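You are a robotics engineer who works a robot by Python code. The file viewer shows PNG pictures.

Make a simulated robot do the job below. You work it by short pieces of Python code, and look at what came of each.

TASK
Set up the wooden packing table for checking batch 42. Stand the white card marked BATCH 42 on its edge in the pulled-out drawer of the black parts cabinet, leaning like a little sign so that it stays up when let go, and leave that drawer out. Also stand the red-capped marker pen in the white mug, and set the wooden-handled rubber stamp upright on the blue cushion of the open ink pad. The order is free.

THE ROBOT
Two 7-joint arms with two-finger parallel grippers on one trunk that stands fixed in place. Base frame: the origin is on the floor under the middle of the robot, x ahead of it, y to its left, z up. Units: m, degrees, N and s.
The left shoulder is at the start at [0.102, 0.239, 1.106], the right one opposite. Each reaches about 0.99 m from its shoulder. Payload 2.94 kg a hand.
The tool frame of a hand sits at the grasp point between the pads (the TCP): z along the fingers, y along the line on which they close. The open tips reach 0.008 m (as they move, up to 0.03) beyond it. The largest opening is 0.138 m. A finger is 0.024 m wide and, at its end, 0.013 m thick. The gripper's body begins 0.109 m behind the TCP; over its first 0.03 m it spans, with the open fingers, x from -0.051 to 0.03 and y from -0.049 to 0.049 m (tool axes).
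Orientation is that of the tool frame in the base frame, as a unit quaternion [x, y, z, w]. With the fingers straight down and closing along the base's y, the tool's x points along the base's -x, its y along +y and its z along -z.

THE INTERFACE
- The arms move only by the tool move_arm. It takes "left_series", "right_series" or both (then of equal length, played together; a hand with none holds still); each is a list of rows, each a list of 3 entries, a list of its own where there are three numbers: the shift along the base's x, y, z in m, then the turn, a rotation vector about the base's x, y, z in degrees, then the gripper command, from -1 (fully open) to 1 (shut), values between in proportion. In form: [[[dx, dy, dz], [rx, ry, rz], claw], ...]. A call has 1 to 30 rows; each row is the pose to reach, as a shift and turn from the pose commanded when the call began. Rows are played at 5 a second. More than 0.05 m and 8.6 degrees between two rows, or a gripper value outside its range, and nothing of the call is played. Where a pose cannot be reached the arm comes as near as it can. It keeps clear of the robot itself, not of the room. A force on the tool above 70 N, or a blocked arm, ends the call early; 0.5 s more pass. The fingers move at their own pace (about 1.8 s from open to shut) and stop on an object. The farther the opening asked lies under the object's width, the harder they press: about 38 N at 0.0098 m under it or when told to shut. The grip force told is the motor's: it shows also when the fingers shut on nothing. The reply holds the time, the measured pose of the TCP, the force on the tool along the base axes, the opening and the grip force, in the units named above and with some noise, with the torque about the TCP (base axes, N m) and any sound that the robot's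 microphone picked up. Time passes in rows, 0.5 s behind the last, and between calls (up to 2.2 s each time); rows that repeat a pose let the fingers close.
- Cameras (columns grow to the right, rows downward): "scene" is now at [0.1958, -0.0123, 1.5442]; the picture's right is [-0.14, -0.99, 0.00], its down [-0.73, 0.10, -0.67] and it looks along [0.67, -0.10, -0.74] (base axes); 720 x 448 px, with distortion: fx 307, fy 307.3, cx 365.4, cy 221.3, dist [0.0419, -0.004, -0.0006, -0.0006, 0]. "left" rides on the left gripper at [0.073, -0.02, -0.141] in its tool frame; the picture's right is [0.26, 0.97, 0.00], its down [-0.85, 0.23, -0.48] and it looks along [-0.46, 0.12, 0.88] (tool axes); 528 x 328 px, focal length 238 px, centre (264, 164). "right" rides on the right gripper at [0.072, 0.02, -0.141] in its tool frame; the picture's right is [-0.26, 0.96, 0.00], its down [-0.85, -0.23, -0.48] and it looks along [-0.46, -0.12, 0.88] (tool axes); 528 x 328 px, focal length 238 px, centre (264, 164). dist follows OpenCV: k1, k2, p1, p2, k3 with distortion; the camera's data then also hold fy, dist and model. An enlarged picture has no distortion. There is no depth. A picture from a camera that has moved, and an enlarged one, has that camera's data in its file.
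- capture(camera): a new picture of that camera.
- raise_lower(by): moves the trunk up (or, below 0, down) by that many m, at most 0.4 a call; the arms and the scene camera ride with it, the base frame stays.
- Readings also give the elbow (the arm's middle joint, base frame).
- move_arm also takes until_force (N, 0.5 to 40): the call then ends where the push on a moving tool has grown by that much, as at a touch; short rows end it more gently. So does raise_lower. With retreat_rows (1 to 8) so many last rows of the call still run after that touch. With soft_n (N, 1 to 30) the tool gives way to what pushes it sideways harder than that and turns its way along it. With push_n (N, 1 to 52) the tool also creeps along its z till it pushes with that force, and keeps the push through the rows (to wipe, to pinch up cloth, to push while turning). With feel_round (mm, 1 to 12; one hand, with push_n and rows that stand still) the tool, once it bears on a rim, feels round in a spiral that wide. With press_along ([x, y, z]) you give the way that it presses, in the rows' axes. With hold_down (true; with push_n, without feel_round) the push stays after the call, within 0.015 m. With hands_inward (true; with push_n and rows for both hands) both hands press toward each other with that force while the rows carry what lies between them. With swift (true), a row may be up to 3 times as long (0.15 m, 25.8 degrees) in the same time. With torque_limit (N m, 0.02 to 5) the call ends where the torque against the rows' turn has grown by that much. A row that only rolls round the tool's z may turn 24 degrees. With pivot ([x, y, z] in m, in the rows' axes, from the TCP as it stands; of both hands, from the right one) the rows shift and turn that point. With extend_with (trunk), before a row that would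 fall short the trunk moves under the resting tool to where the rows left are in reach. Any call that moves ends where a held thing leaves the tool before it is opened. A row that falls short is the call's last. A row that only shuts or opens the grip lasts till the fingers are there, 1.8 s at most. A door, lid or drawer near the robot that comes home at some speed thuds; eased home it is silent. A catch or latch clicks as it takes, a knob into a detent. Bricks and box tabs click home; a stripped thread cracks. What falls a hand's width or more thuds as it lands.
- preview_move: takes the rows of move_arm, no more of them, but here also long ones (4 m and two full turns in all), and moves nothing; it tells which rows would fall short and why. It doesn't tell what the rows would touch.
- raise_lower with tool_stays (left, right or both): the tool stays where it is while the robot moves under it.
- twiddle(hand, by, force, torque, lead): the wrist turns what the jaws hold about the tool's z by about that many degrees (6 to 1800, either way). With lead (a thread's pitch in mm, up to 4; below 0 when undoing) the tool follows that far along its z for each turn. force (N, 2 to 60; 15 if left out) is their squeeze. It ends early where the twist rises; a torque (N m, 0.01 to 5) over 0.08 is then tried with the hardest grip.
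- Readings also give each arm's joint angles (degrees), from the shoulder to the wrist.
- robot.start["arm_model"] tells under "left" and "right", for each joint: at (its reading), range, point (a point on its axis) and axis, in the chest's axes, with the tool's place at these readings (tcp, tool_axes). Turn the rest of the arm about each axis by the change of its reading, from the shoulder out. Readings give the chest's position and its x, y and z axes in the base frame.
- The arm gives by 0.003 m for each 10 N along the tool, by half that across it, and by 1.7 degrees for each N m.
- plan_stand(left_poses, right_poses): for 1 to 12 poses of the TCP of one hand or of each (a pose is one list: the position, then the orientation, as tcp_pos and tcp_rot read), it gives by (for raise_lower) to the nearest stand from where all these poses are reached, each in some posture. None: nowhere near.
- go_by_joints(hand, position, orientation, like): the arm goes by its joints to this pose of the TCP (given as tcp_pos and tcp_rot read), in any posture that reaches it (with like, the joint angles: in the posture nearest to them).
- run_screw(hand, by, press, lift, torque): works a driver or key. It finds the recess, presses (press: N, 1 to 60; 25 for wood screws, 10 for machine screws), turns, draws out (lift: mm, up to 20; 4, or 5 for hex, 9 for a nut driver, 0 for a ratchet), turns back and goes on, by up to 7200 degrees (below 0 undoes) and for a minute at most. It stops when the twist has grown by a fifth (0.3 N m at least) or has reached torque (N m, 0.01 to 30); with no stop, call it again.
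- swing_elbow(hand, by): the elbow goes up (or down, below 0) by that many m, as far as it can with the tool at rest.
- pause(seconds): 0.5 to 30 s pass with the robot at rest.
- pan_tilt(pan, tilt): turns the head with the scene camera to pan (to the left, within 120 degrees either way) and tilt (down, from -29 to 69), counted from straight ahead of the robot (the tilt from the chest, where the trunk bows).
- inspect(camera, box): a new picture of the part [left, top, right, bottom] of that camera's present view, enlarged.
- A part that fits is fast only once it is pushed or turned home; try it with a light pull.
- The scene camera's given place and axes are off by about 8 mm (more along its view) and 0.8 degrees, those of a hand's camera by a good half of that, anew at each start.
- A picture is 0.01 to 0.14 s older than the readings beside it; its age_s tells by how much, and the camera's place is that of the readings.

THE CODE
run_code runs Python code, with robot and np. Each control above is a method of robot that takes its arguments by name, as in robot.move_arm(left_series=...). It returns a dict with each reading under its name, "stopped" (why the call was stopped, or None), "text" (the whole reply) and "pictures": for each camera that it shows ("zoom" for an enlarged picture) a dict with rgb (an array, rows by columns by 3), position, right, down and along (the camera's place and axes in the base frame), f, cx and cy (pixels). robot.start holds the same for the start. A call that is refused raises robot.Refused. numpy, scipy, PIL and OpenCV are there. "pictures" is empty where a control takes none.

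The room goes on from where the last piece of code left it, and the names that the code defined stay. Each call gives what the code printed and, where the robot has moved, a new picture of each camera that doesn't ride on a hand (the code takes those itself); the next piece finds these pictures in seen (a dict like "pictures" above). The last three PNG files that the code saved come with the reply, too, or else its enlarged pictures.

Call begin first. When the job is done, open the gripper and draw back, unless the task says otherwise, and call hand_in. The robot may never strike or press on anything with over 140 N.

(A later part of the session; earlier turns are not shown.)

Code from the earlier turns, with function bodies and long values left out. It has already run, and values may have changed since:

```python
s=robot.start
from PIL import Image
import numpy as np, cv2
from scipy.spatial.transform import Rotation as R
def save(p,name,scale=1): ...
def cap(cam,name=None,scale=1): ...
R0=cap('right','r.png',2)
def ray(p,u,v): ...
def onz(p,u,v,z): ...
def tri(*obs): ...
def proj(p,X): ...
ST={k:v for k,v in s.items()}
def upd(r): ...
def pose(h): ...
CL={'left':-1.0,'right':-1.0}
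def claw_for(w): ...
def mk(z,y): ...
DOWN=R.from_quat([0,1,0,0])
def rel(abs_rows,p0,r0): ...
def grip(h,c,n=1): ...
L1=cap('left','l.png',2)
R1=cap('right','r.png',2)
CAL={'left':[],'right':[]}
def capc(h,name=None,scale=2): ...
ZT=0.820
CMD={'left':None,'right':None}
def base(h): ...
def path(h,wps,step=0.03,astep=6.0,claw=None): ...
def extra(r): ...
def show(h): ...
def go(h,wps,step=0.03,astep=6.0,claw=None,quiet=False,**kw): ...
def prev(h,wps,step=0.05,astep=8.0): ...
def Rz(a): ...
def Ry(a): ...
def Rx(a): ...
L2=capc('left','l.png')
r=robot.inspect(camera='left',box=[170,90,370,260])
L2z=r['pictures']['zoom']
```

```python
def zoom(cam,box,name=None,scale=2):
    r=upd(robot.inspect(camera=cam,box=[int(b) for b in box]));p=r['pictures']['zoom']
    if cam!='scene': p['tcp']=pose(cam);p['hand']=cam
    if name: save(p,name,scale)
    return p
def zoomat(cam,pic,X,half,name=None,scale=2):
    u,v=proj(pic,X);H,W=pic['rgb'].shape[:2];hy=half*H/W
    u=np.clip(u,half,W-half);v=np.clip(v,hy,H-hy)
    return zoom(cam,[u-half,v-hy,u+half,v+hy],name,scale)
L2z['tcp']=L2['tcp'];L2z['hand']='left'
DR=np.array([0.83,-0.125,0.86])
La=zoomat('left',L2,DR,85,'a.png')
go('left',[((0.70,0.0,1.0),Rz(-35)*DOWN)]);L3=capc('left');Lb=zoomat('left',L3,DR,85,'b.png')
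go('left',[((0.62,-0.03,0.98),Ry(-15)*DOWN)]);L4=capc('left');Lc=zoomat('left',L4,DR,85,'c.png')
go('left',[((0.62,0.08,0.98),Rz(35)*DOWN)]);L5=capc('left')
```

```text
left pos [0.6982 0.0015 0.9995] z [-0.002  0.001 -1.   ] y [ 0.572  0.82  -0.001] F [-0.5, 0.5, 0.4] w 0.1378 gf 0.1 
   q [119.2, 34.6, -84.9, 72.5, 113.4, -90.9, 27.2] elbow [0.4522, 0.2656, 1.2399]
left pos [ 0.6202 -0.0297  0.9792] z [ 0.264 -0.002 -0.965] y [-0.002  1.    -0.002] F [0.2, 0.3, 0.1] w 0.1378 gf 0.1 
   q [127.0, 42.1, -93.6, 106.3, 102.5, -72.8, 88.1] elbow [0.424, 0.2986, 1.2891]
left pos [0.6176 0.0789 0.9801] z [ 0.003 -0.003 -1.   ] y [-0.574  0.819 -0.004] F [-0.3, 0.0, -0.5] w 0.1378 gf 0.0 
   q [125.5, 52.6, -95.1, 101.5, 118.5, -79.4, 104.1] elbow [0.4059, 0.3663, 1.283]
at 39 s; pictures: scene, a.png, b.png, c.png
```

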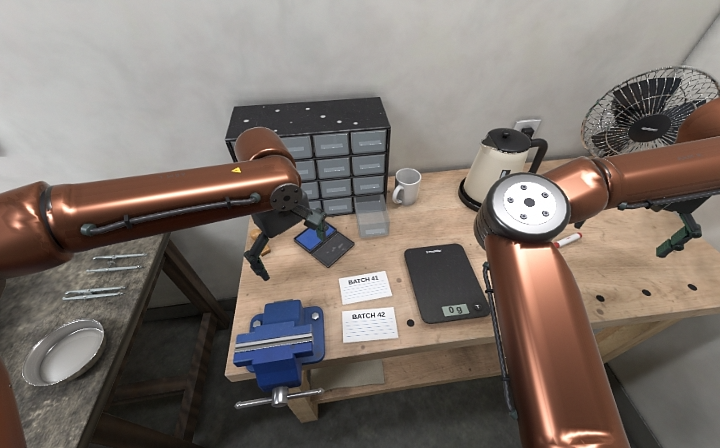

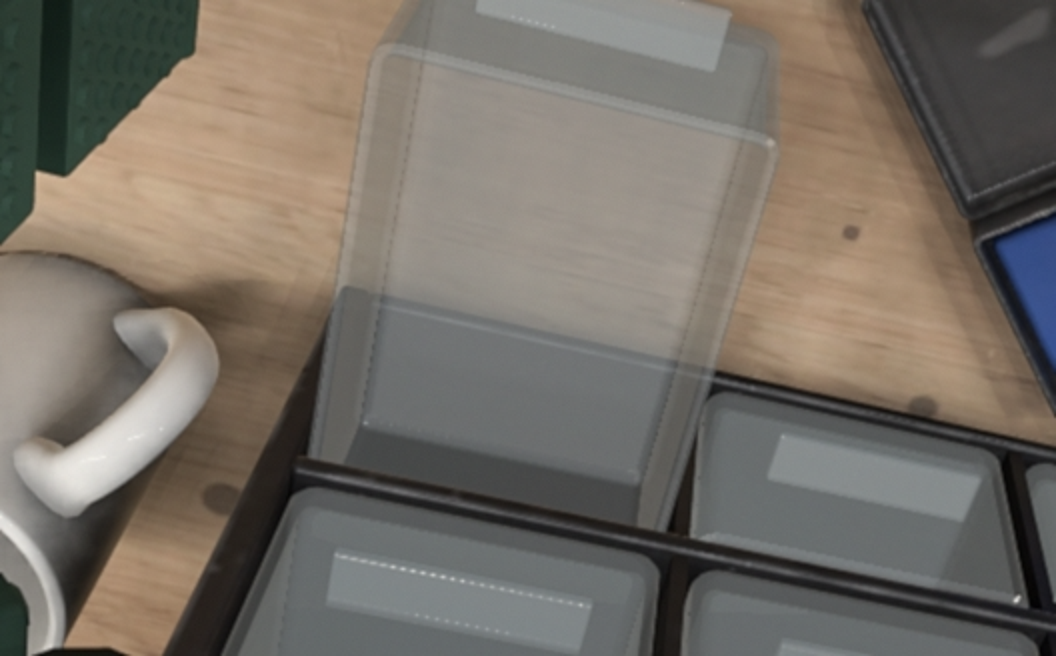

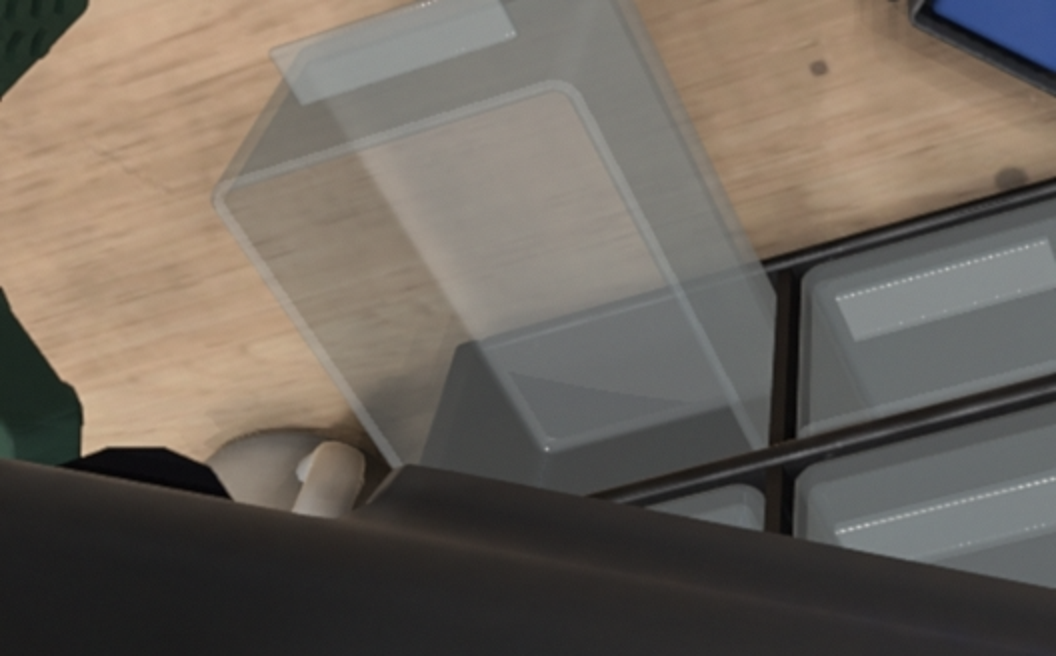

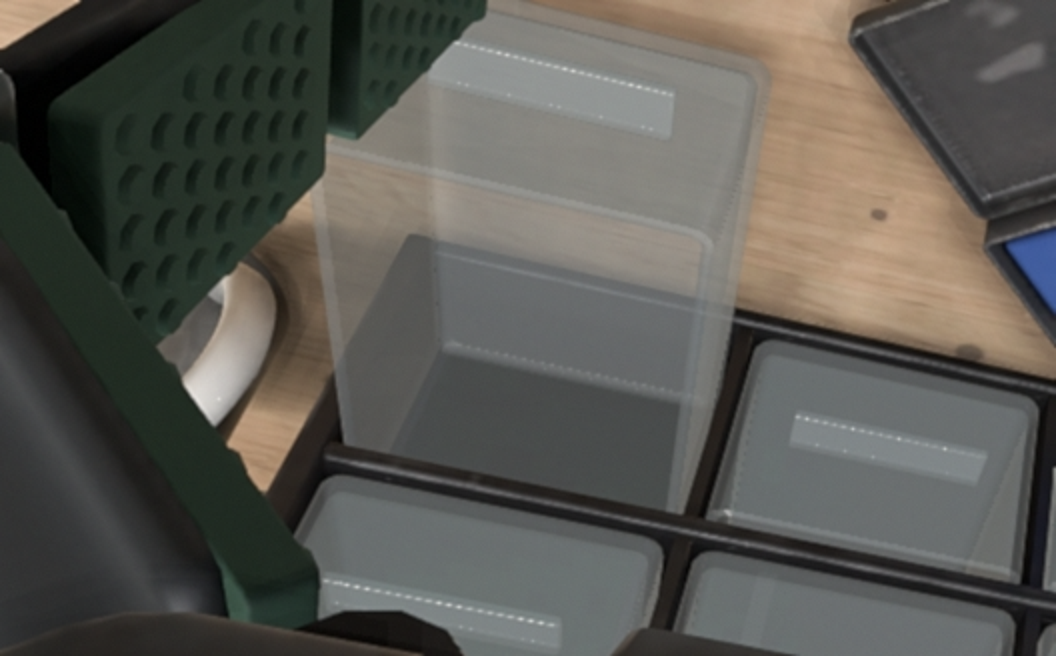

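```python
from scipy.optimize import least_squares
CORR={'left':np.zeros(6),'right':np.zeros(6)}
def fix(p,h=None,c=None):
    h=h or p['hand']; c=CORR[h] if c is None else c
    t,r=p['tcp']; q=dict(p)
    dR=r*R.from_rotvec(c[3:])*r.inv()
    q['position']=np.array(p['position'])+r.apply(c[:3])
    for k in('right','down','along'): q[k]=dR.apply(np.array(p[k],float))
    return q
def projN(p,X):
    d=np.asarray(X,float)-np.array(p['position'])
    z=d@np.array(p['along']);x=d@np.array(p['right'])/z;y=d@np.array(p['down'])/z
    if 'dist' in p and p['dist'] is not None and np.any(p['dist']):
        k1,k2,p1,p2,k3=p['dist'];r2=x*x+y*y;f=1+k1*r2+k2*r2*r2
        x,y=x*f+2*p1*x*y+p2*(r2+2*x*x),y*f+p1*(r2+2*y*y)+2*p2*x*y
    u=p['cx']+p['f']*x;v=p['cy']+p.get('fy',p['f'])*y
    return np.stack([np.where(z>0,u,-1e4),v],-1)
OFF=-0.5
def ortho(p,x0,x1,y0,y1,z=ZT,res=0.001):
    xs=np.arange(x1,x0,-res);ys=np.arange(y1,y0,-res)
    X=np.stack(list(np.meshgrid(xs,ys,indexing='ij'))+[np.full((len(xs),len(ys)),z)],-1)
    uv=(projN(p,X)+OFF).astype(np.float32)
    return cv2.remap(np.asarray(p['rgb']).astype(np.uint8),uv[...,0],uv[...,1],cv2.INTER_CUBIC),X
def onzN(p,uv,z):
    x=(uv[:,0]-p['cx'])/p['f'];y=(uv[:,1]-p['cy'])/p['f']
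    d=np.array(p['along'])+x[:,None]*np.array(p['right'])+y[:,None]*np.array(p['down'])
    o=np.array(p['position']);return o+d*((z-o[2])/d[:,2])[:,None]
def matches(h,box):
    ps=CAL[h];O=[]
    for p in ps:
        p['hand']=h
        im,X=ortho(fix(p),*box);f=im.astype(np.float32);g=f.mean(2)
        ok=((f[...,0]>f[...,2]+15)&(f[...,0]>110)&(f[...,0]<1.45*f[...,1]))|((g>170))
        ok=cv2.morphologyEx(ok.astype(np.uint8),cv2.MORPH_CLOSE,np.ones((23,23),np.uint8))
        g=cv2.GaussianBlur(g,(0,0),1.2)-cv2.GaussianBlur(g,(0,0),7)
        O.append((g,ok))
    M=[];w=20;sr=14
    for i in range(len(ps)):
      for j in range(i+1,len(ps)):
        (a,ma),(b,mb)=O[i],O[j]
        for r_ in range(w+sr,a.shape[0]-w-sr,20):
          for c_ in range(w+sr,a.shape[1]-w-sr,20):
            if not(ma[r_-w-6:r_+w+7,c_-w-6:c_+w+7].all() and mb[r_-w-6:r_+w+7,c_-w-6:c_+w+7].all()): continue
            T=a[r_-w:r_+w+1,c_-w:c_+w+1]
            gy,gx=np.gradient(T);ev=np.linalg.eigvalsh([[np.mean(gx*gx),np.mean(gx*gy)],[np.mean(gx*gy),np.mean(gy*gy)]])
            if ev[0]<0.25: continue
            C=cv2.matchTemplate(b[r_-w-sr:r_+w+sr+1,c_-w-sr:c_+w+sr+1],T,cv2.TM_CCOEFF_NORMED)
            k,l=np.unravel_index(C.argmax(),C.shape)
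            if C[k,l]<0.8 or min(k,l)==0 or max(k,l)==2*sr: continue
            dk=0.5*(C[k-1,l]-C[k+1,l])/(C[k-1,l]-2*C[k,l]+C[k+1,l]);dl=0.5*(C[k,l-1]-C[k,l+1])/(C[k,l-1]-2*C[k,l]+C[k,l+1])
            Xa=X[r_,c_];Xb=Xa-np.array([(k+dk-sr),(l+dl-sr),0])*0.001
            M.append((i,j,projN(fix(ps[i]),Xa),projN(fix(ps[j]),Xb)))
    return M
def calib(h,box):
    M=matches(h,box);ps=CAL[h]
    I=np.array([m[0] for m in M]);J=np.array([m[1] for m in M]);A=np.array([m[2] for m in M]);B=np.array([m[3] for m in M])
    def res(c):
        PA=np.zeros((len(M),3));PB=PA.copy()
        for k,p in enumerate(ps):
            q=fix(p,h,c)
            if (I==k).any():PA[I==k]=onzN(q,A[I==k],ZT)
            if (J==k).any():PB[J==k]=onzN(q,B[J==k],ZT)
        return np.r_[((PA-PB)[:,:2]*1000).ravel(),c[:3]/0.003,c[3:]/0.006]
    r0=res(CORR[h]);o=least_squares(res,CORR[h],loss='soft_l1',f_scale=0.7,x_scale=0.003)
    print(h,len(M),'pairs',len(set(zip(I,J))),'median err before/after',np.median(np.abs(r0)),np.median(np.abs(o.fun)),o.x[:3]*1000,np.degrees(o.x[3:]))
    CORR[h]=o.x
for it in range(2):
    calib('left',(0.44,0.88,-0.45,0.27));calib('right',(0.44,0.85,-0.95,-0.25))
```

```text
left 464 pairs 10 median err before/after 2.299993383227533 0.3460766243859603 [  0.1612  -0.6269 -11.6288] [ 0.0526 -0.686   0.2367]
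right 1876 pairs 15 median err before/after 2.4740339466722547 0.5321370435731332 [-1.0954 -0.1373  4.9808] [-0.6681 -0.5632  0.0395]
left 560 pairs 10 median err before/after 0.3175812755400048 0.3144480554166107 [  0.08    -0.7866 -11.7473] [ 0.0279 -0.6781  0.2361]
right 1876 pairs 15 median err before/after 0.5461454223882889 0.5446096443882387 [-1.0416 -0.1222  5.034 ] [-0.6545 -0.5768 -0.0289]
at 39 s; pictures: none, as the robot has not moved
```

```python
def T2(*obs,sc=2): return tri(*[(fix(p) if 'hand' in p else p,u/sc,v/sc) for p,u,v in obs])
print('rim front right(-y)',T2((La,374,42),(Lb,212,192)))
print('rim front left(+y)',T2((La,779,140),(Lb,574,78),(Lc,714,233)))
print('cab bottom right',T2((La,341,286),(Lb,455,346),(Lc,409,233)))
print('shelf right',T2((La,296,458),(Lc,326,445)))
print('shelf/divider',T2((La,680,545),(Lb,779,452),(Lc,690,527)))
print('floor back right',T2((La,365,425),(Lb,547,449),(Lc,443,345)))
print('knot',T2((La,851,233),(Lb,819,68),(Lc,879,214)))
print('knot2',T2((La,922,405),(Lb,1011,177),(Lc,968,353)))
def grid(im,x0,x1,y0,y1,res,stp=0.02):
    im=im.copy()
    for x in np.arange(np.ceil(x0/stp)*stp,x1,stp):
        r_=int(round((x1-x)/res));cv2.line(im,(0,r_),(14,r_),(255,255,0),1);cv2.putText(im,'%.2f'%x,(16,r_+4),0,0.4,(255,255,0),1)
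        for y in np.arange(np.ceil(y0/stp)*stp,y1,stp): cv2.circle(im,(int(round((y1-y)/res)),r_),1,(255,0,0),-1)
    for y in np.arange(np.ceil(y0/stp)*stp,y1,stp):
        c_=int(round((y1-y)/res));cv2.line(im,(c_,0),(c_,10),(255,255,0),1);cv2.putText(im,'%.2f'%y,(c_-15,22),0,0.35,(255,255,0),1)
    return im
def omap(p,box,z,name,res=0.0005,stp=0.02):
    im,_=ortho(fix(p) if 'hand' in p else p,*box,z=z,res=res);Image.fromarray(grid(im,*box,res,stp)).save(name)
omap(L1,(0.5,0.92,-0.25,0.26),ZT,'a.png')
omap(L2,(0.5,0.92,-0.25,0.26),ZT,'b.png')
omap(R1,(0.42,0.92,-0.8,-0.15),ZT,'c.png',res=0.0007,stp=0.04) if 'tcp' in R1 else omap(CAL['right'][0],(0.42,0.92,-0.8,-0.15),ZT,'c.png',res=0.0007,stp=0.04)
```

```text
rim front right(-y) (array([ 0.7619, -0.1717,  0.8861]), [0.0004, 0.0004])
rim front left(+y) (array([ 0.7622, -0.0834,  0.8866]), [0.0008, 0.0005, 0.0005])
cab bottom right (array([ 0.8691, -0.1822,  0.8209]), [0.0004, 0.0004, 0.0008])
shelf right (array([ 0.8683, -0.1739,  0.8956]), [0.0002, 0.0002])
shelf/divider (array([ 0.872 , -0.0787,  0.895 ]), [0.0011, 0.0006, 0.0011])
floor back right (array([ 0.9076, -0.169 ,  0.8308]), [0.0005, 0.0001, 0.0005])
knot (array([ 0.8164, -0.0483,  0.8195]), [0.0003, 0.0, 0.0003])
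knot2 (array([ 0.8673, -0.0112,  0.8203]), [0.0008, 0.0006, 0.0007])
at 39 s; pictures: a.png, b.png, c.png
```

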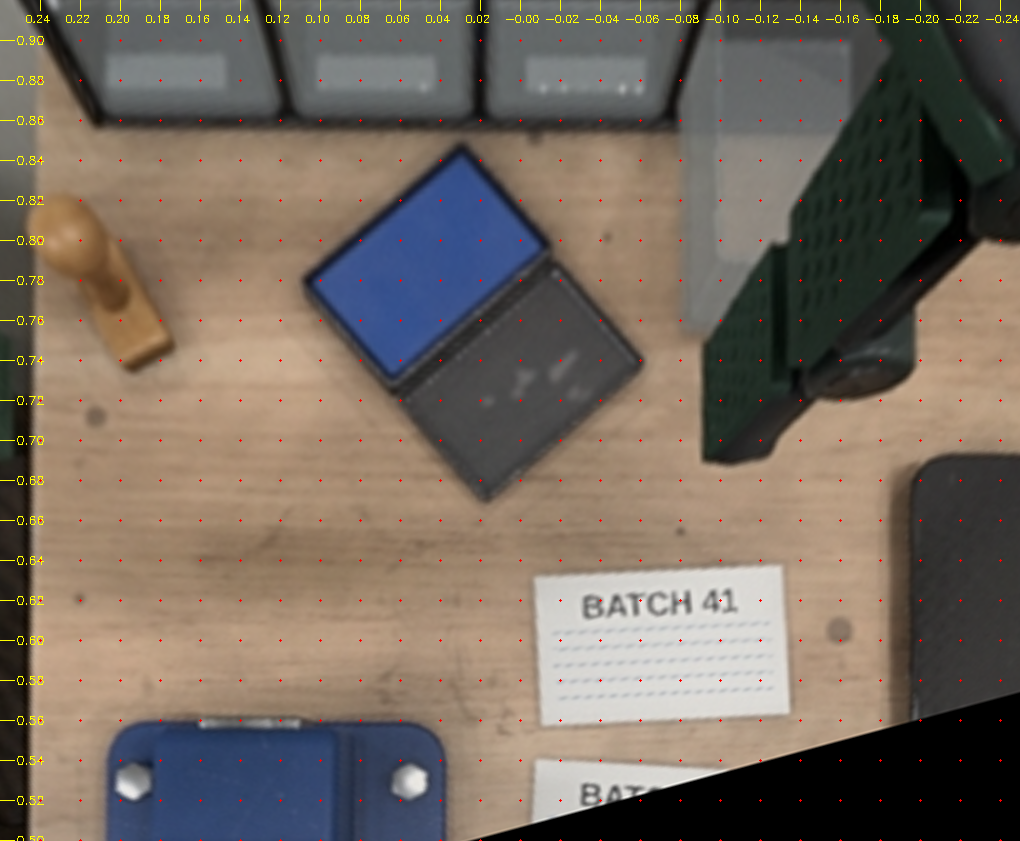

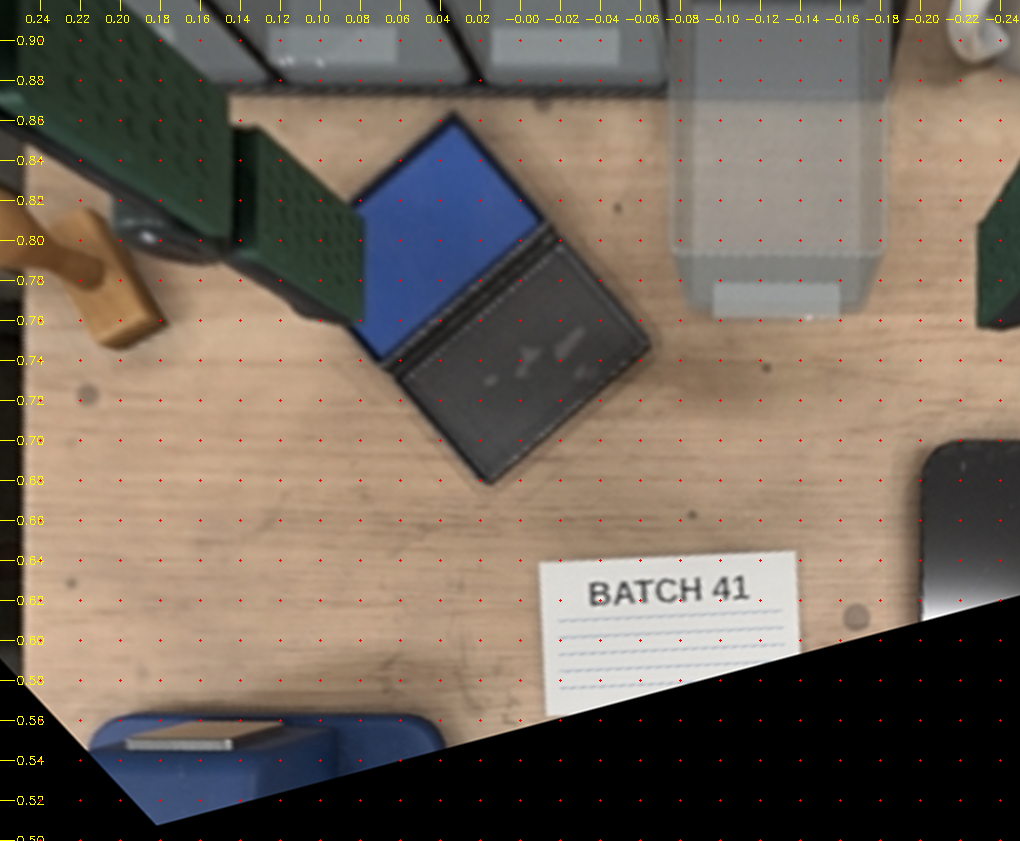

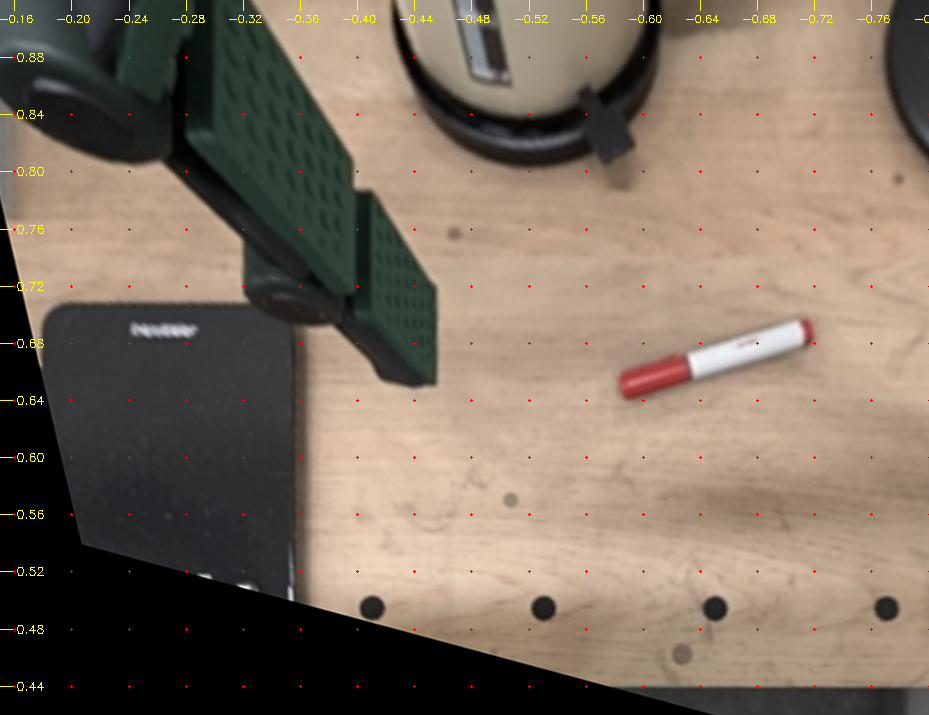

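```python
print('handle in',T2((La,715,70),(Lb,516,37),(Lc,671,138)),'out',T2((La,731,10),(Lc,675,93)))
SP=np.array([0.78,0.205,0.86]);CU=np.array([0.79,0.05,0.835])
go('left',[((0.68,0.17,1.0),Rz(20)*DOWN)]);L6=capc('left');Sa=zoomat('left',L6,SP,60,'a.png')
go('left',[((0.72,0.13,1.0),Rz(-30)*DOWN)]);L7=capc('left','c.png');Sb=zoomat('left',L7,SP,60,'b.png')
Cb=zoomat('left',L7,CU,70)
```

```text
handle in (array([ 0.7589, -0.0995,  0.8647]), [0.0004, 0.0004, 0.0004]) out (array([ 0.7434, -0.0994,  0.8655]), [0.0004, 0.0004])
left pos [0.6817 0.169  1.0009] z [ 0.002  0.002 -1.   ] y [-0.343  0.939  0.002] F [-0.1, 0.4, -0.7] w 0.1378 gf 0.0 
   q [121.8, 56.8, -93.8, 89.4, 117.0, -86.9, 74.5] elbow [0.4057, 0.3959, 1.2619]
left pos [0.7194 0.1288 1.0006] z [ 0.002  0.001 -1.   ] y [0.502 0.865 0.002] F [-0.2, 0.2, 0.3] w 0.1378 gf 0.1 
   q [116.9, 47.7, -86.6, 77.3, 112.6, -91.6, 23.2] elbow [0.4357, 0.3494, 1.2358]
at 42 s; pictures: scene, a.png, c.png, b.png
```

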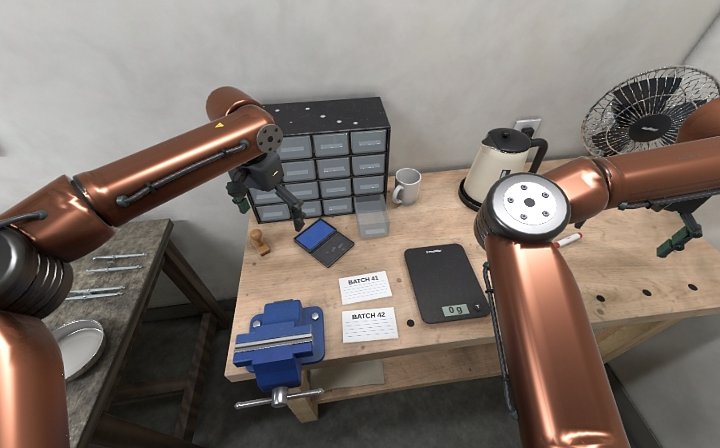

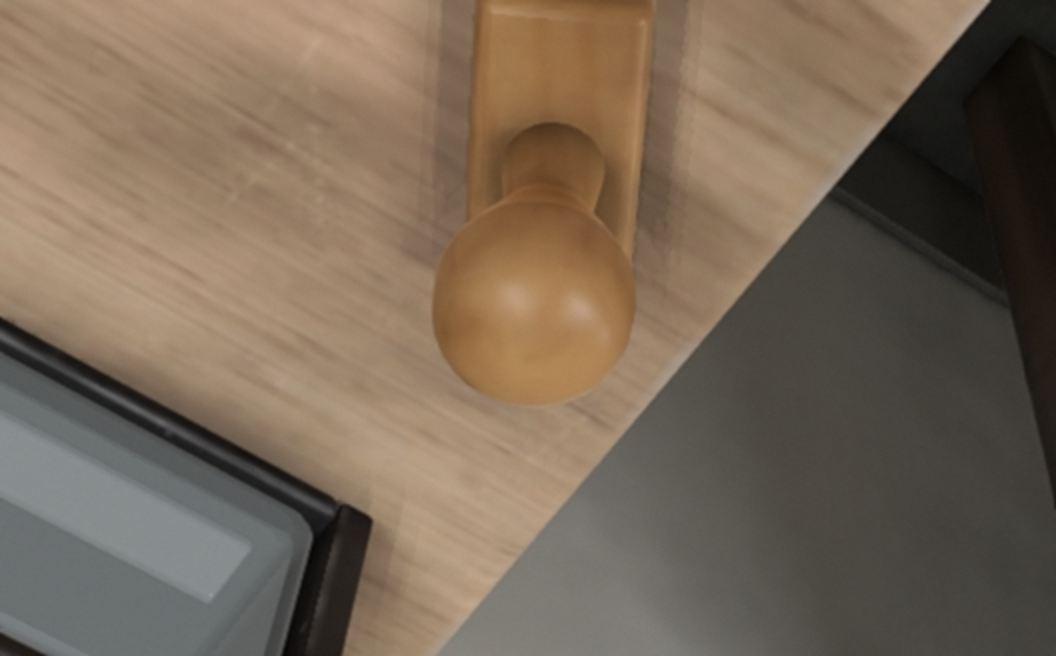

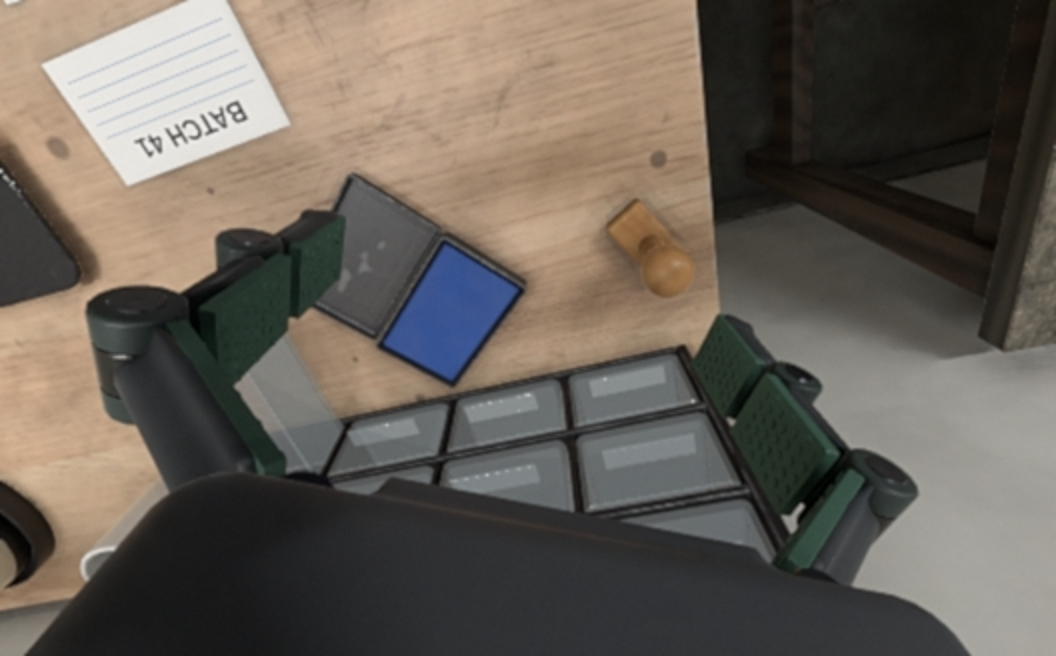

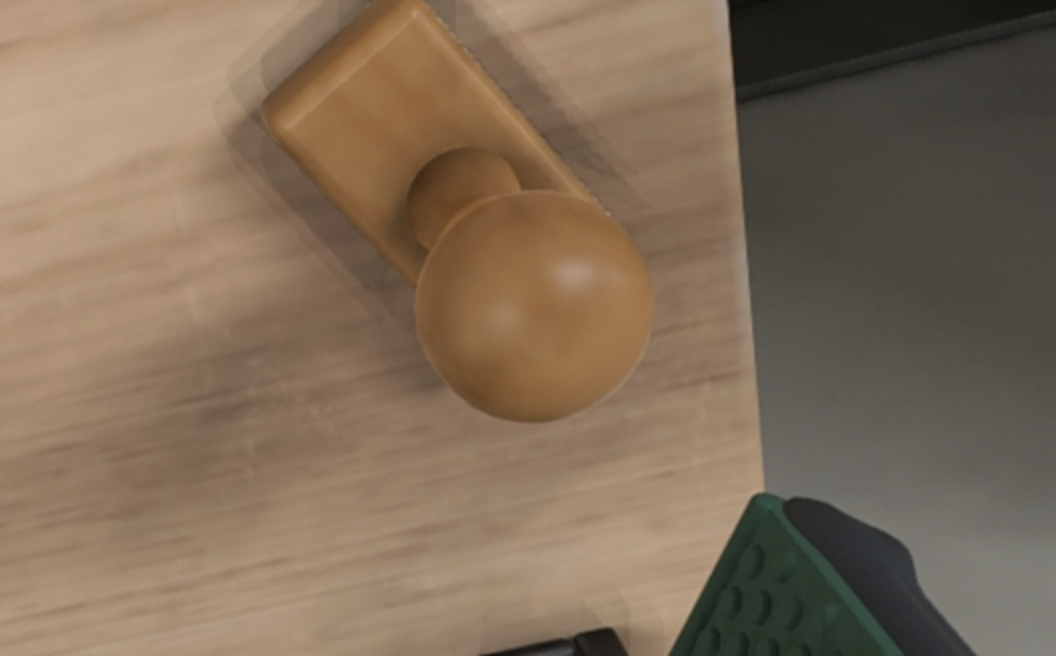

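```python
B,e=T2((Sa,534,301),(Sb,534,306),(L2,883,405),(L7,667,270));print('ball',B,e)
print('dia',202/2/Sa['f']*np.linalg.norm(B-fix(Sa)['position']),237/2/Sb['f']*np.linalg.norm(B-fix(Sb)['position']))
print('base corners',T2((Sa,490,12),(Sb,281,130)),T2((Sa,643,22),(Sb,412,12)))
for z in (0.836,):
    a=onz(fix(Sa),652/2,30/2,z);b=onz(fix(Sa),634/2,250/2,z);print(a,b,np.degrees(np.arctan2(*(b-a)[1::-1])))
    a=onz(fix(Sb),270/2,135/2,z);b=onz(fix(Sb),417/2,287/2,z);print(a,b,np.degrees(np.arctan2(*(b-a)[1::-1])))
def blue(p):
    f=np.asarray(p['rgb']).astype(int);m=((f[...,2]>f[...,0]+50)&(f[...,2]>90)).astype(np.uint8)
    n,lab,st,ce=cv2.connectedComponentsWithStats(m);u,v=proj(fix(p),CU);k=lab[int(v),int(u)]
    vv,uu=np.nonzero(lab==k);return np.c_[uu,vv]+0.5
L1['tcp']=CAL['left'][0]['tcp'];L1['hand']='left'
for z in (0.826,0.830,0.834):
    for p in (L1,L4,L5,L7):
        try:
            P=onzN(fix(p),blue(p),z);(c,wh,a)=cv2.minAreaRect((P[:,:2]*1000).astype(np.float32));print(z,np.round(c,1),np.round(wh,1),round(a,1))
        except Exception as ex: print(ex)
omap(L7,(0.66,0.90,-0.08,0.26),0.83,'a.png',res=0.0004)
omap(L6,(0.66,0.90,-0.08,0.26),0.836,'b.png',res=0.0004)
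```

```text
ball [0.7725 0.2007 0.8806] [0.0022, 0.0021, 0.0022, 0.0062]
dia 0.03132562519530369 0.03475715965481951
base corners (array([0.7563, 0.1753, 0.8362]), [0.0001, 0.0001]) (array([0.745 , 0.1985, 0.8311]), [0.0003, 0.0003])
[0.7437 0.1992 0.836 ] [0.7809 0.2207 0.836 ] 30.01408467070888
[0.7566 0.1736 0.836 ] [0.7879 0.192  0.836 ] 30.433066101548846
0.826 [797.7  45. ] [ 63.1 101.3] 40.8
0.826 [801.5  47.8] [ 64.6 103.3] 40.7
0.826 [793.   51.8] [63.4 83.2] 41.1
'hand'
0.83 [795.2  44.9] [ 62.5 100.3] 40.8
0.83 [797.4  46.4] [ 63.7 101.9] 40.7
0.83 [790.1  51.4] [62.5 82.1] 41.1
'hand'
0.834 [792.7  44.7] [61.9 99.3] 40.8
0.834 [793.2  45. ] [ 62.8 100.4] 40.7
0.834 [787.1  51. ] [61.7 81. ] 41.1
'hand'
at 42 s; pictures: a.png, b.png
```

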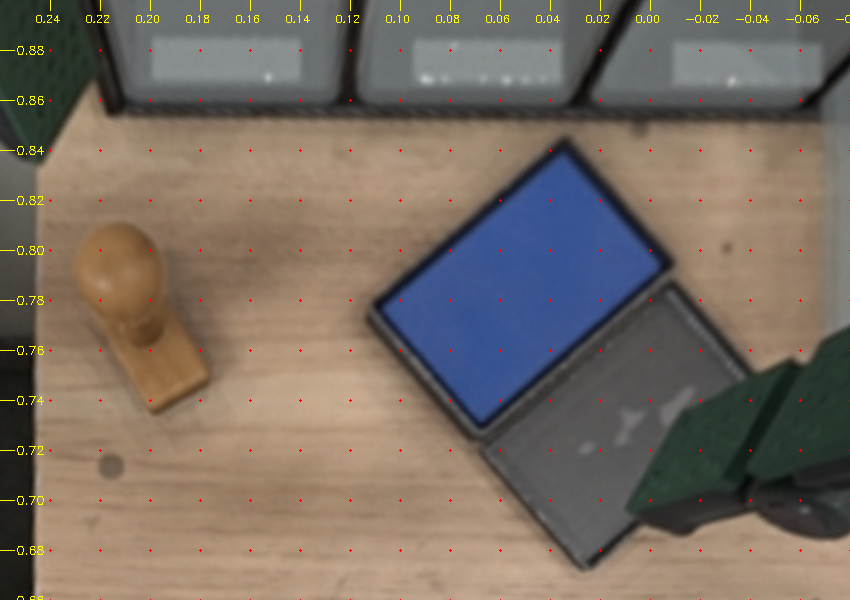

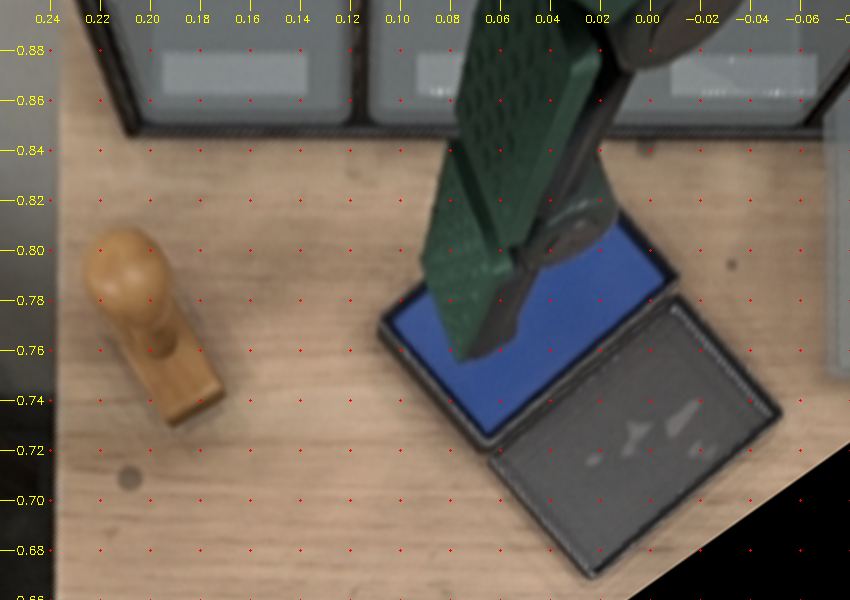

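```python
for h in CAL:
    for p in CAL[h]: p['hand']=h
def capc(h,name=None,scale=2):
    r=upd(robot.capture(camera=h));p=r['pictures'][h];p['tcp']=pose(h);p['hand']=h;CAL[h].append(p)
    if name: save(p,name,scale)
    return p
calib('left',(0.44,0.88,-0.45,0.27))
B,e=T2((Sa,534,301),(Sb,534,306),(L2,883,405),(L7,667,270),(L1,645,400));print('ball',B,e)
print('dia',202/2/Sa['f']*np.linalg.norm(B-fix(Sa)['position']),237/2/Sb['f']*np.linalg.norm(B-fix(Sb)['position']))
for z in (0.832,0.835):
    for p in (L1,L4,L7):
        P=onzN(fix(p),blue(p),z);(c,wh,a)=cv2.minAreaRect((P[:,:2]*1000).astype(np.float32));print(z,np.round(c,1),np.round(wh,1),round(a,1))
AM=s['arm_model']
def fk(h,q):
    m=AM[h];Rm=np.eye(3);t=np.zeros(3);pts=[];axs=[]
    for i in range(7):
        p=np.array(m['point'][i]);a=np.array(m['axis'][i]);a/=np.linalg.norm(a)
        pts.append(Rm@p+t);axs.append(Rm@a)
        Ri=R.from_rotvec(a*np.radians(q[i]-m['at'][i])).as_matrix()
        t=Rm@(p-Ri@p)+t;Rm=Rm@Ri
    tcp=Rm@np.array(m['tcp'])+t;A=Rm@np.array(m['tool_axes']).T
    C=np.array(ST['chest axes']).T;c=np.array(ST['chest position'])
    return np.array(pts)@C.T+c,np.array(axs)@C.T,C@tcp+c,C@A
for h in('left','right'):
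    P,Ax,t,A=fk(h,ST[h+'_joint angles']);print(P,t,pose(h)[0],A.round(3),pose(h)[1].as_matrix().round(3))
```

```text
left 1025 pairs 21 median err before/after 0.5744660942010593 0.41682779120261887 [ -1.3013  -0.8366 -11.0211] [ 0.0284 -0.4963  0.0202]
ball [0.7742 0.2007 0.8812] [0.0009, 0.0004, 0.0008, 0.0006, 0.0016]
dia 0.031215777000738475 0.034652878271642026
0.832 [793.1  45.6] [61.8 99.3] 40.9
0.832 [794.1  45.9] [ 62.7 100.5] 40.8
0.832 [793.   45.1] [62.6 99.8] 40.8
0.835 [791.2  45.5] [61.4 98.5] 40.9
0.835 [791.   44.9] [62.1 99.4] 40.8
0.835 [791.6  46.1] [62.  98.9] 40.8
[[0.0825 0.1754 1.0681]
 [0.1069 0.24   1.0946]
 [0.202  0.2815 1.1376]
 [0.4374 0.3498 1.2359]
 [0.5266 0.2788 1.2512]
 [0.7196 0.1297 1.2577]
 [0.7196 0.1297 1.2027]] [0.7198 0.13   1.0007] [0.7194 0.1288 1.0006] [[-0.865  0.502  0.001]
 [ 0.501  0.865  0.001]
 [-0.     0.002 -1.   ]] [[-0.865  0.502  0.002]
 [ 0.502  0.865  0.001]
 [-0.001  0.002 -1.   ]]
[[ 0.0825 -0.1744  1.0682]
 [ 0.1071 -0.2391  1.094 ]
 [ 0.2148 -0.2408  1.1258]
 [ 0.4646 -0.2758  1.204 ]
 [ 0.4913 -0.3851  1.2279]
 [ 0.5491 -0.6199  1.2599]
 [ 0.5492 -0.6199  1.2049]] [ 0.5495 -0.62    1.0029] [ 0.5475 -0.6211  1.0025] [[-0.769  0.64   0.002]
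 [ 0.64   0.769 -0.   ]
 [-0.001  0.001 -1.   ]] [[-0.769  0.64   0.   ]
 [ 0.64   0.769  0.   ]
 [ 0.     0.    -1.   ]]
at 42 s; pictures: none, as the robot has not moved
```

```python
def tilt(head,t): return Rz(head)*Ry(-t)*DOWN
rp=tilt(35,25);zp=rp.as_matrix()[:,2];Gp=B-0.016*zp
rq=tilt(35-79.2,25);zq=rq.as_matrix()[:,2];Bq=np.array([0.7925,0.0455,B[2]+0.013]);Gq=Bq-0.016*zq
up=np.array([0,0,1.])
prev('left',[(Gp-0.09*zp,rp),(Gp,rp),(Gp+0.06*up,rp),(Gq+0.05*up,rq),(Gq,rq)])
go('left',[(Gp-0.10*zp,rp)],claw=claw_for(0.07))
go('left',[(Gp-0.045*zp,rp)],step=0.015)
L8=capc('left','l.png');print(proj(fix(L8),B)*2)
```

```text
25 rows: every row is in reach
left pos [0.7327 0.1722 0.9859] z [ 0.35   0.241 -0.905] y [-0.571  0.821 -0.002] F [-0.8, -1.1, -0.1] w 0.0693 gf 0.1 
   q [123.3, 53.7, -101.4, 99.7, 91.5, -79.6, 103.7] elbow [0.4103, 0.381, 1.2688]
left pos [0.7529 0.1865 0.9364] z [ 0.35   0.243 -0.905] y [-0.571  0.821 -0.   ] F [0.7, 0.5, 0.4] w 0.0693 gf 0.0 
   q [118.2, 52.8, -102.7, 97.8, 87.0, -76.0, 103.7] elbow [0.4239, 0.3803, 1.2409]
[531.2402 249.9094]
at 47 s; pictures: scene, l.png
```

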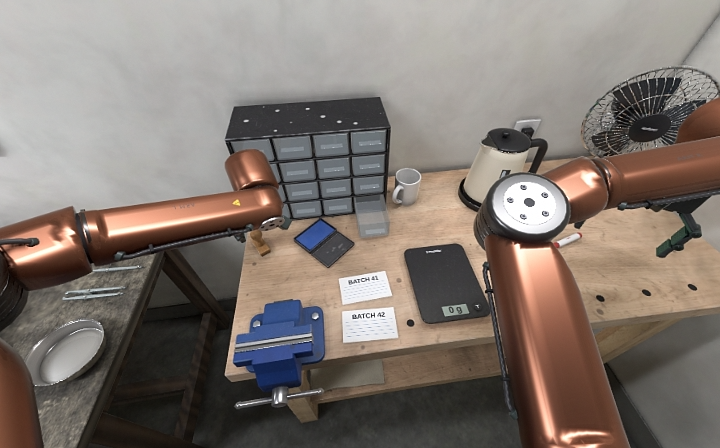

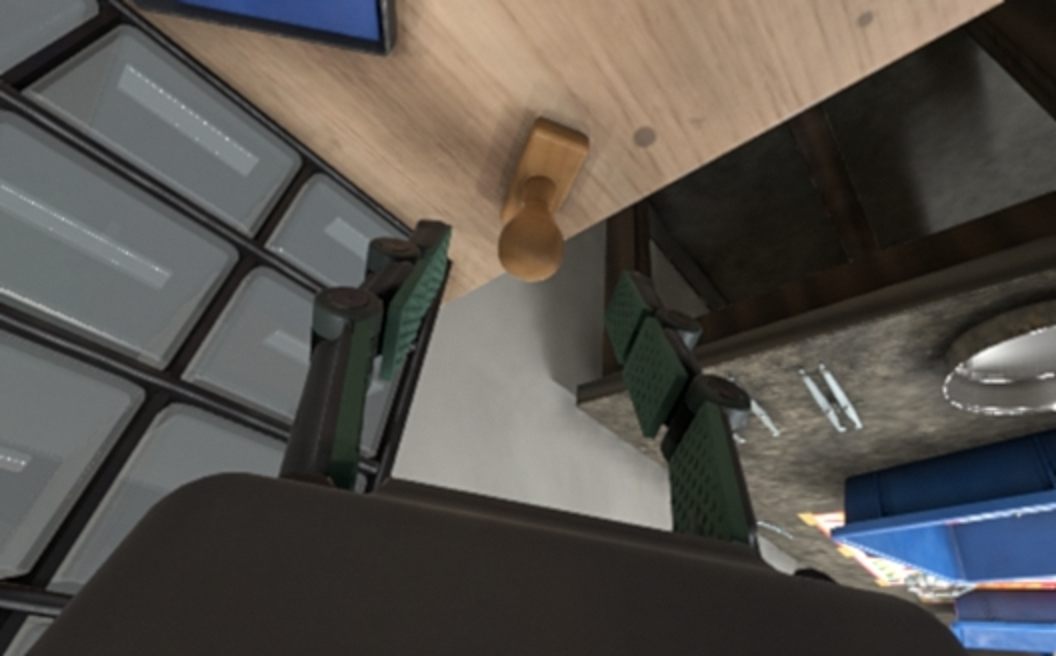

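```python
go('left',[(Gp,rp)],step=0.008,until_force=4)
grip('left',claw_for(0.040))
capc('left','a.png')
grip('left',claw_for(0.023),3)
capc('left','l.png')
```

```text
left pos [0.7686 0.1968 0.8951] z [ 0.349  0.244 -0.905] y [-0.571  0.821  0.001] F [0.7, 0.4, 0.5] w 0.0694 gf 0.0 
   q [114.7, 51.5, -104.7, 95.6, 84.2, -72.3, 103.6] elbow [0.4342, 0.3789, 1.221]
left pos [0.7693 0.1964 0.8969] z [ 0.347  0.244 -0.906] y [-0.571  0.821  0.002] F [-0.4, 0.5, -0.1] w 0.0402 gf 0.0 
   q [114.7, 51.5, -104.7, 95.4, 84.2, -72.4, 103.5] elbow [0.4342, 0.3789, 1.221]
left pos [0.7688 0.1966 0.8968] z [ 0.346  0.246 -0.905] y [-0.573  0.819  0.003] F [1.2, 0.2, 1.5] w 0.0312 gf 22.6 
   q [114.7, 51.5, -104.7, 95.6, 84.2, -72.4, 103.5] elbow [0.4342, 0.3789, 1.221]
at 51 s; pictures: scene, a.png, l.png
```

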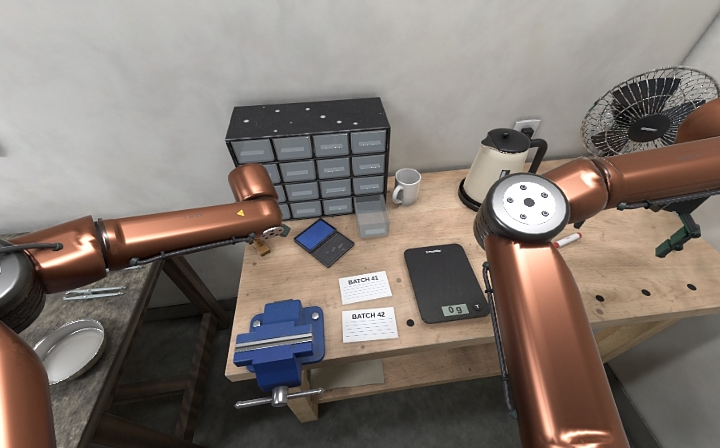

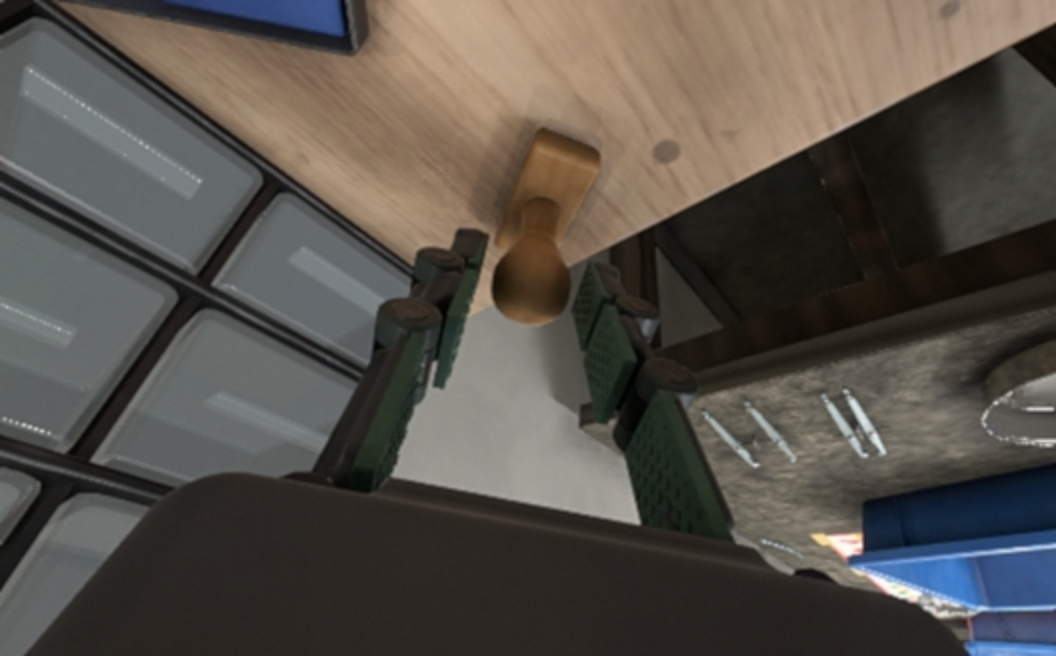

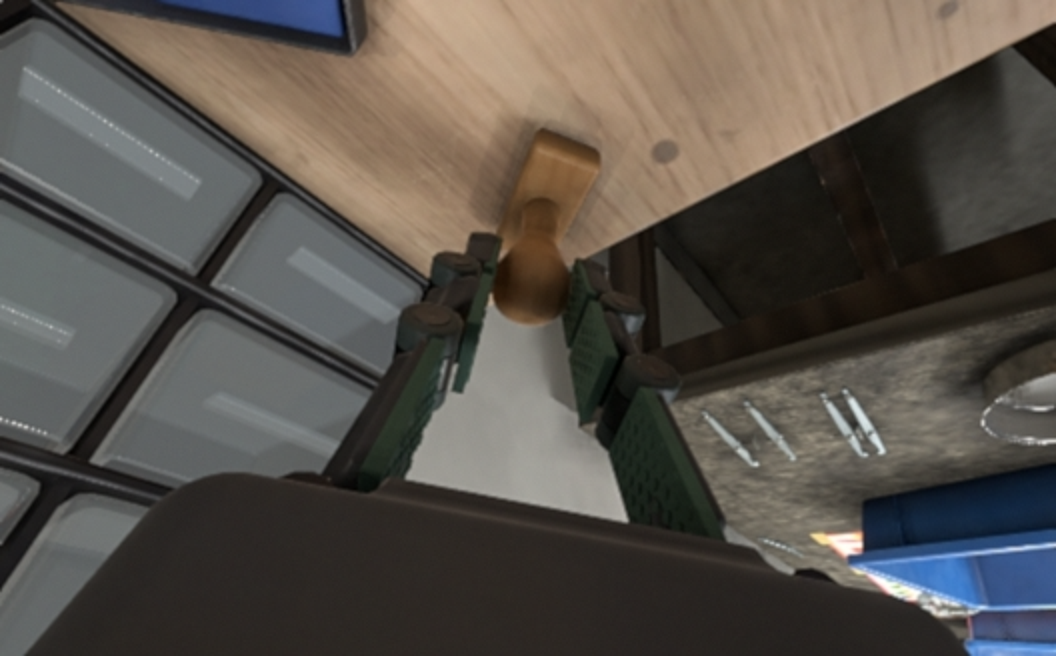

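```python
go('left',[(Gp+0.06*up,rp)],step=0.012)
capc('left','a.png')
go('left',[(Gq+0.03*up-np.array([0,0,0]),rq)],step=0.015,astep=4)
L9=capc('left','l.png')
Sc=zoom('left',[180,30,360,180],'b.png')
```

```text
left pos [0.7676 0.1977 0.9544] z [ 0.346  0.246 -0.905] y [-0.573  0.819  0.003] F [0.0, 0.3, -0.5] w 0.0312 gf 22.4 
   q [120.1, 53.1, -103.1, 94.3, 89.4, -76.3, 99.4] elbow [0.4213, 0.3787, 1.2472]
left pos [0.7865 0.0504 0.9374] z [ 0.31  -0.294 -0.904] y [0.696 0.718 0.005] F [1.3, 0.5, -1.2] w 0.0312 gf 22.4 
   q [112.1, 49.6, -89.7, 86.9, 101.6, -58.5, 16.3] elbow [0.4464, 0.3673, 1.1956]
at 57 s; pictures: scene, a.png, l.png, b.png
```

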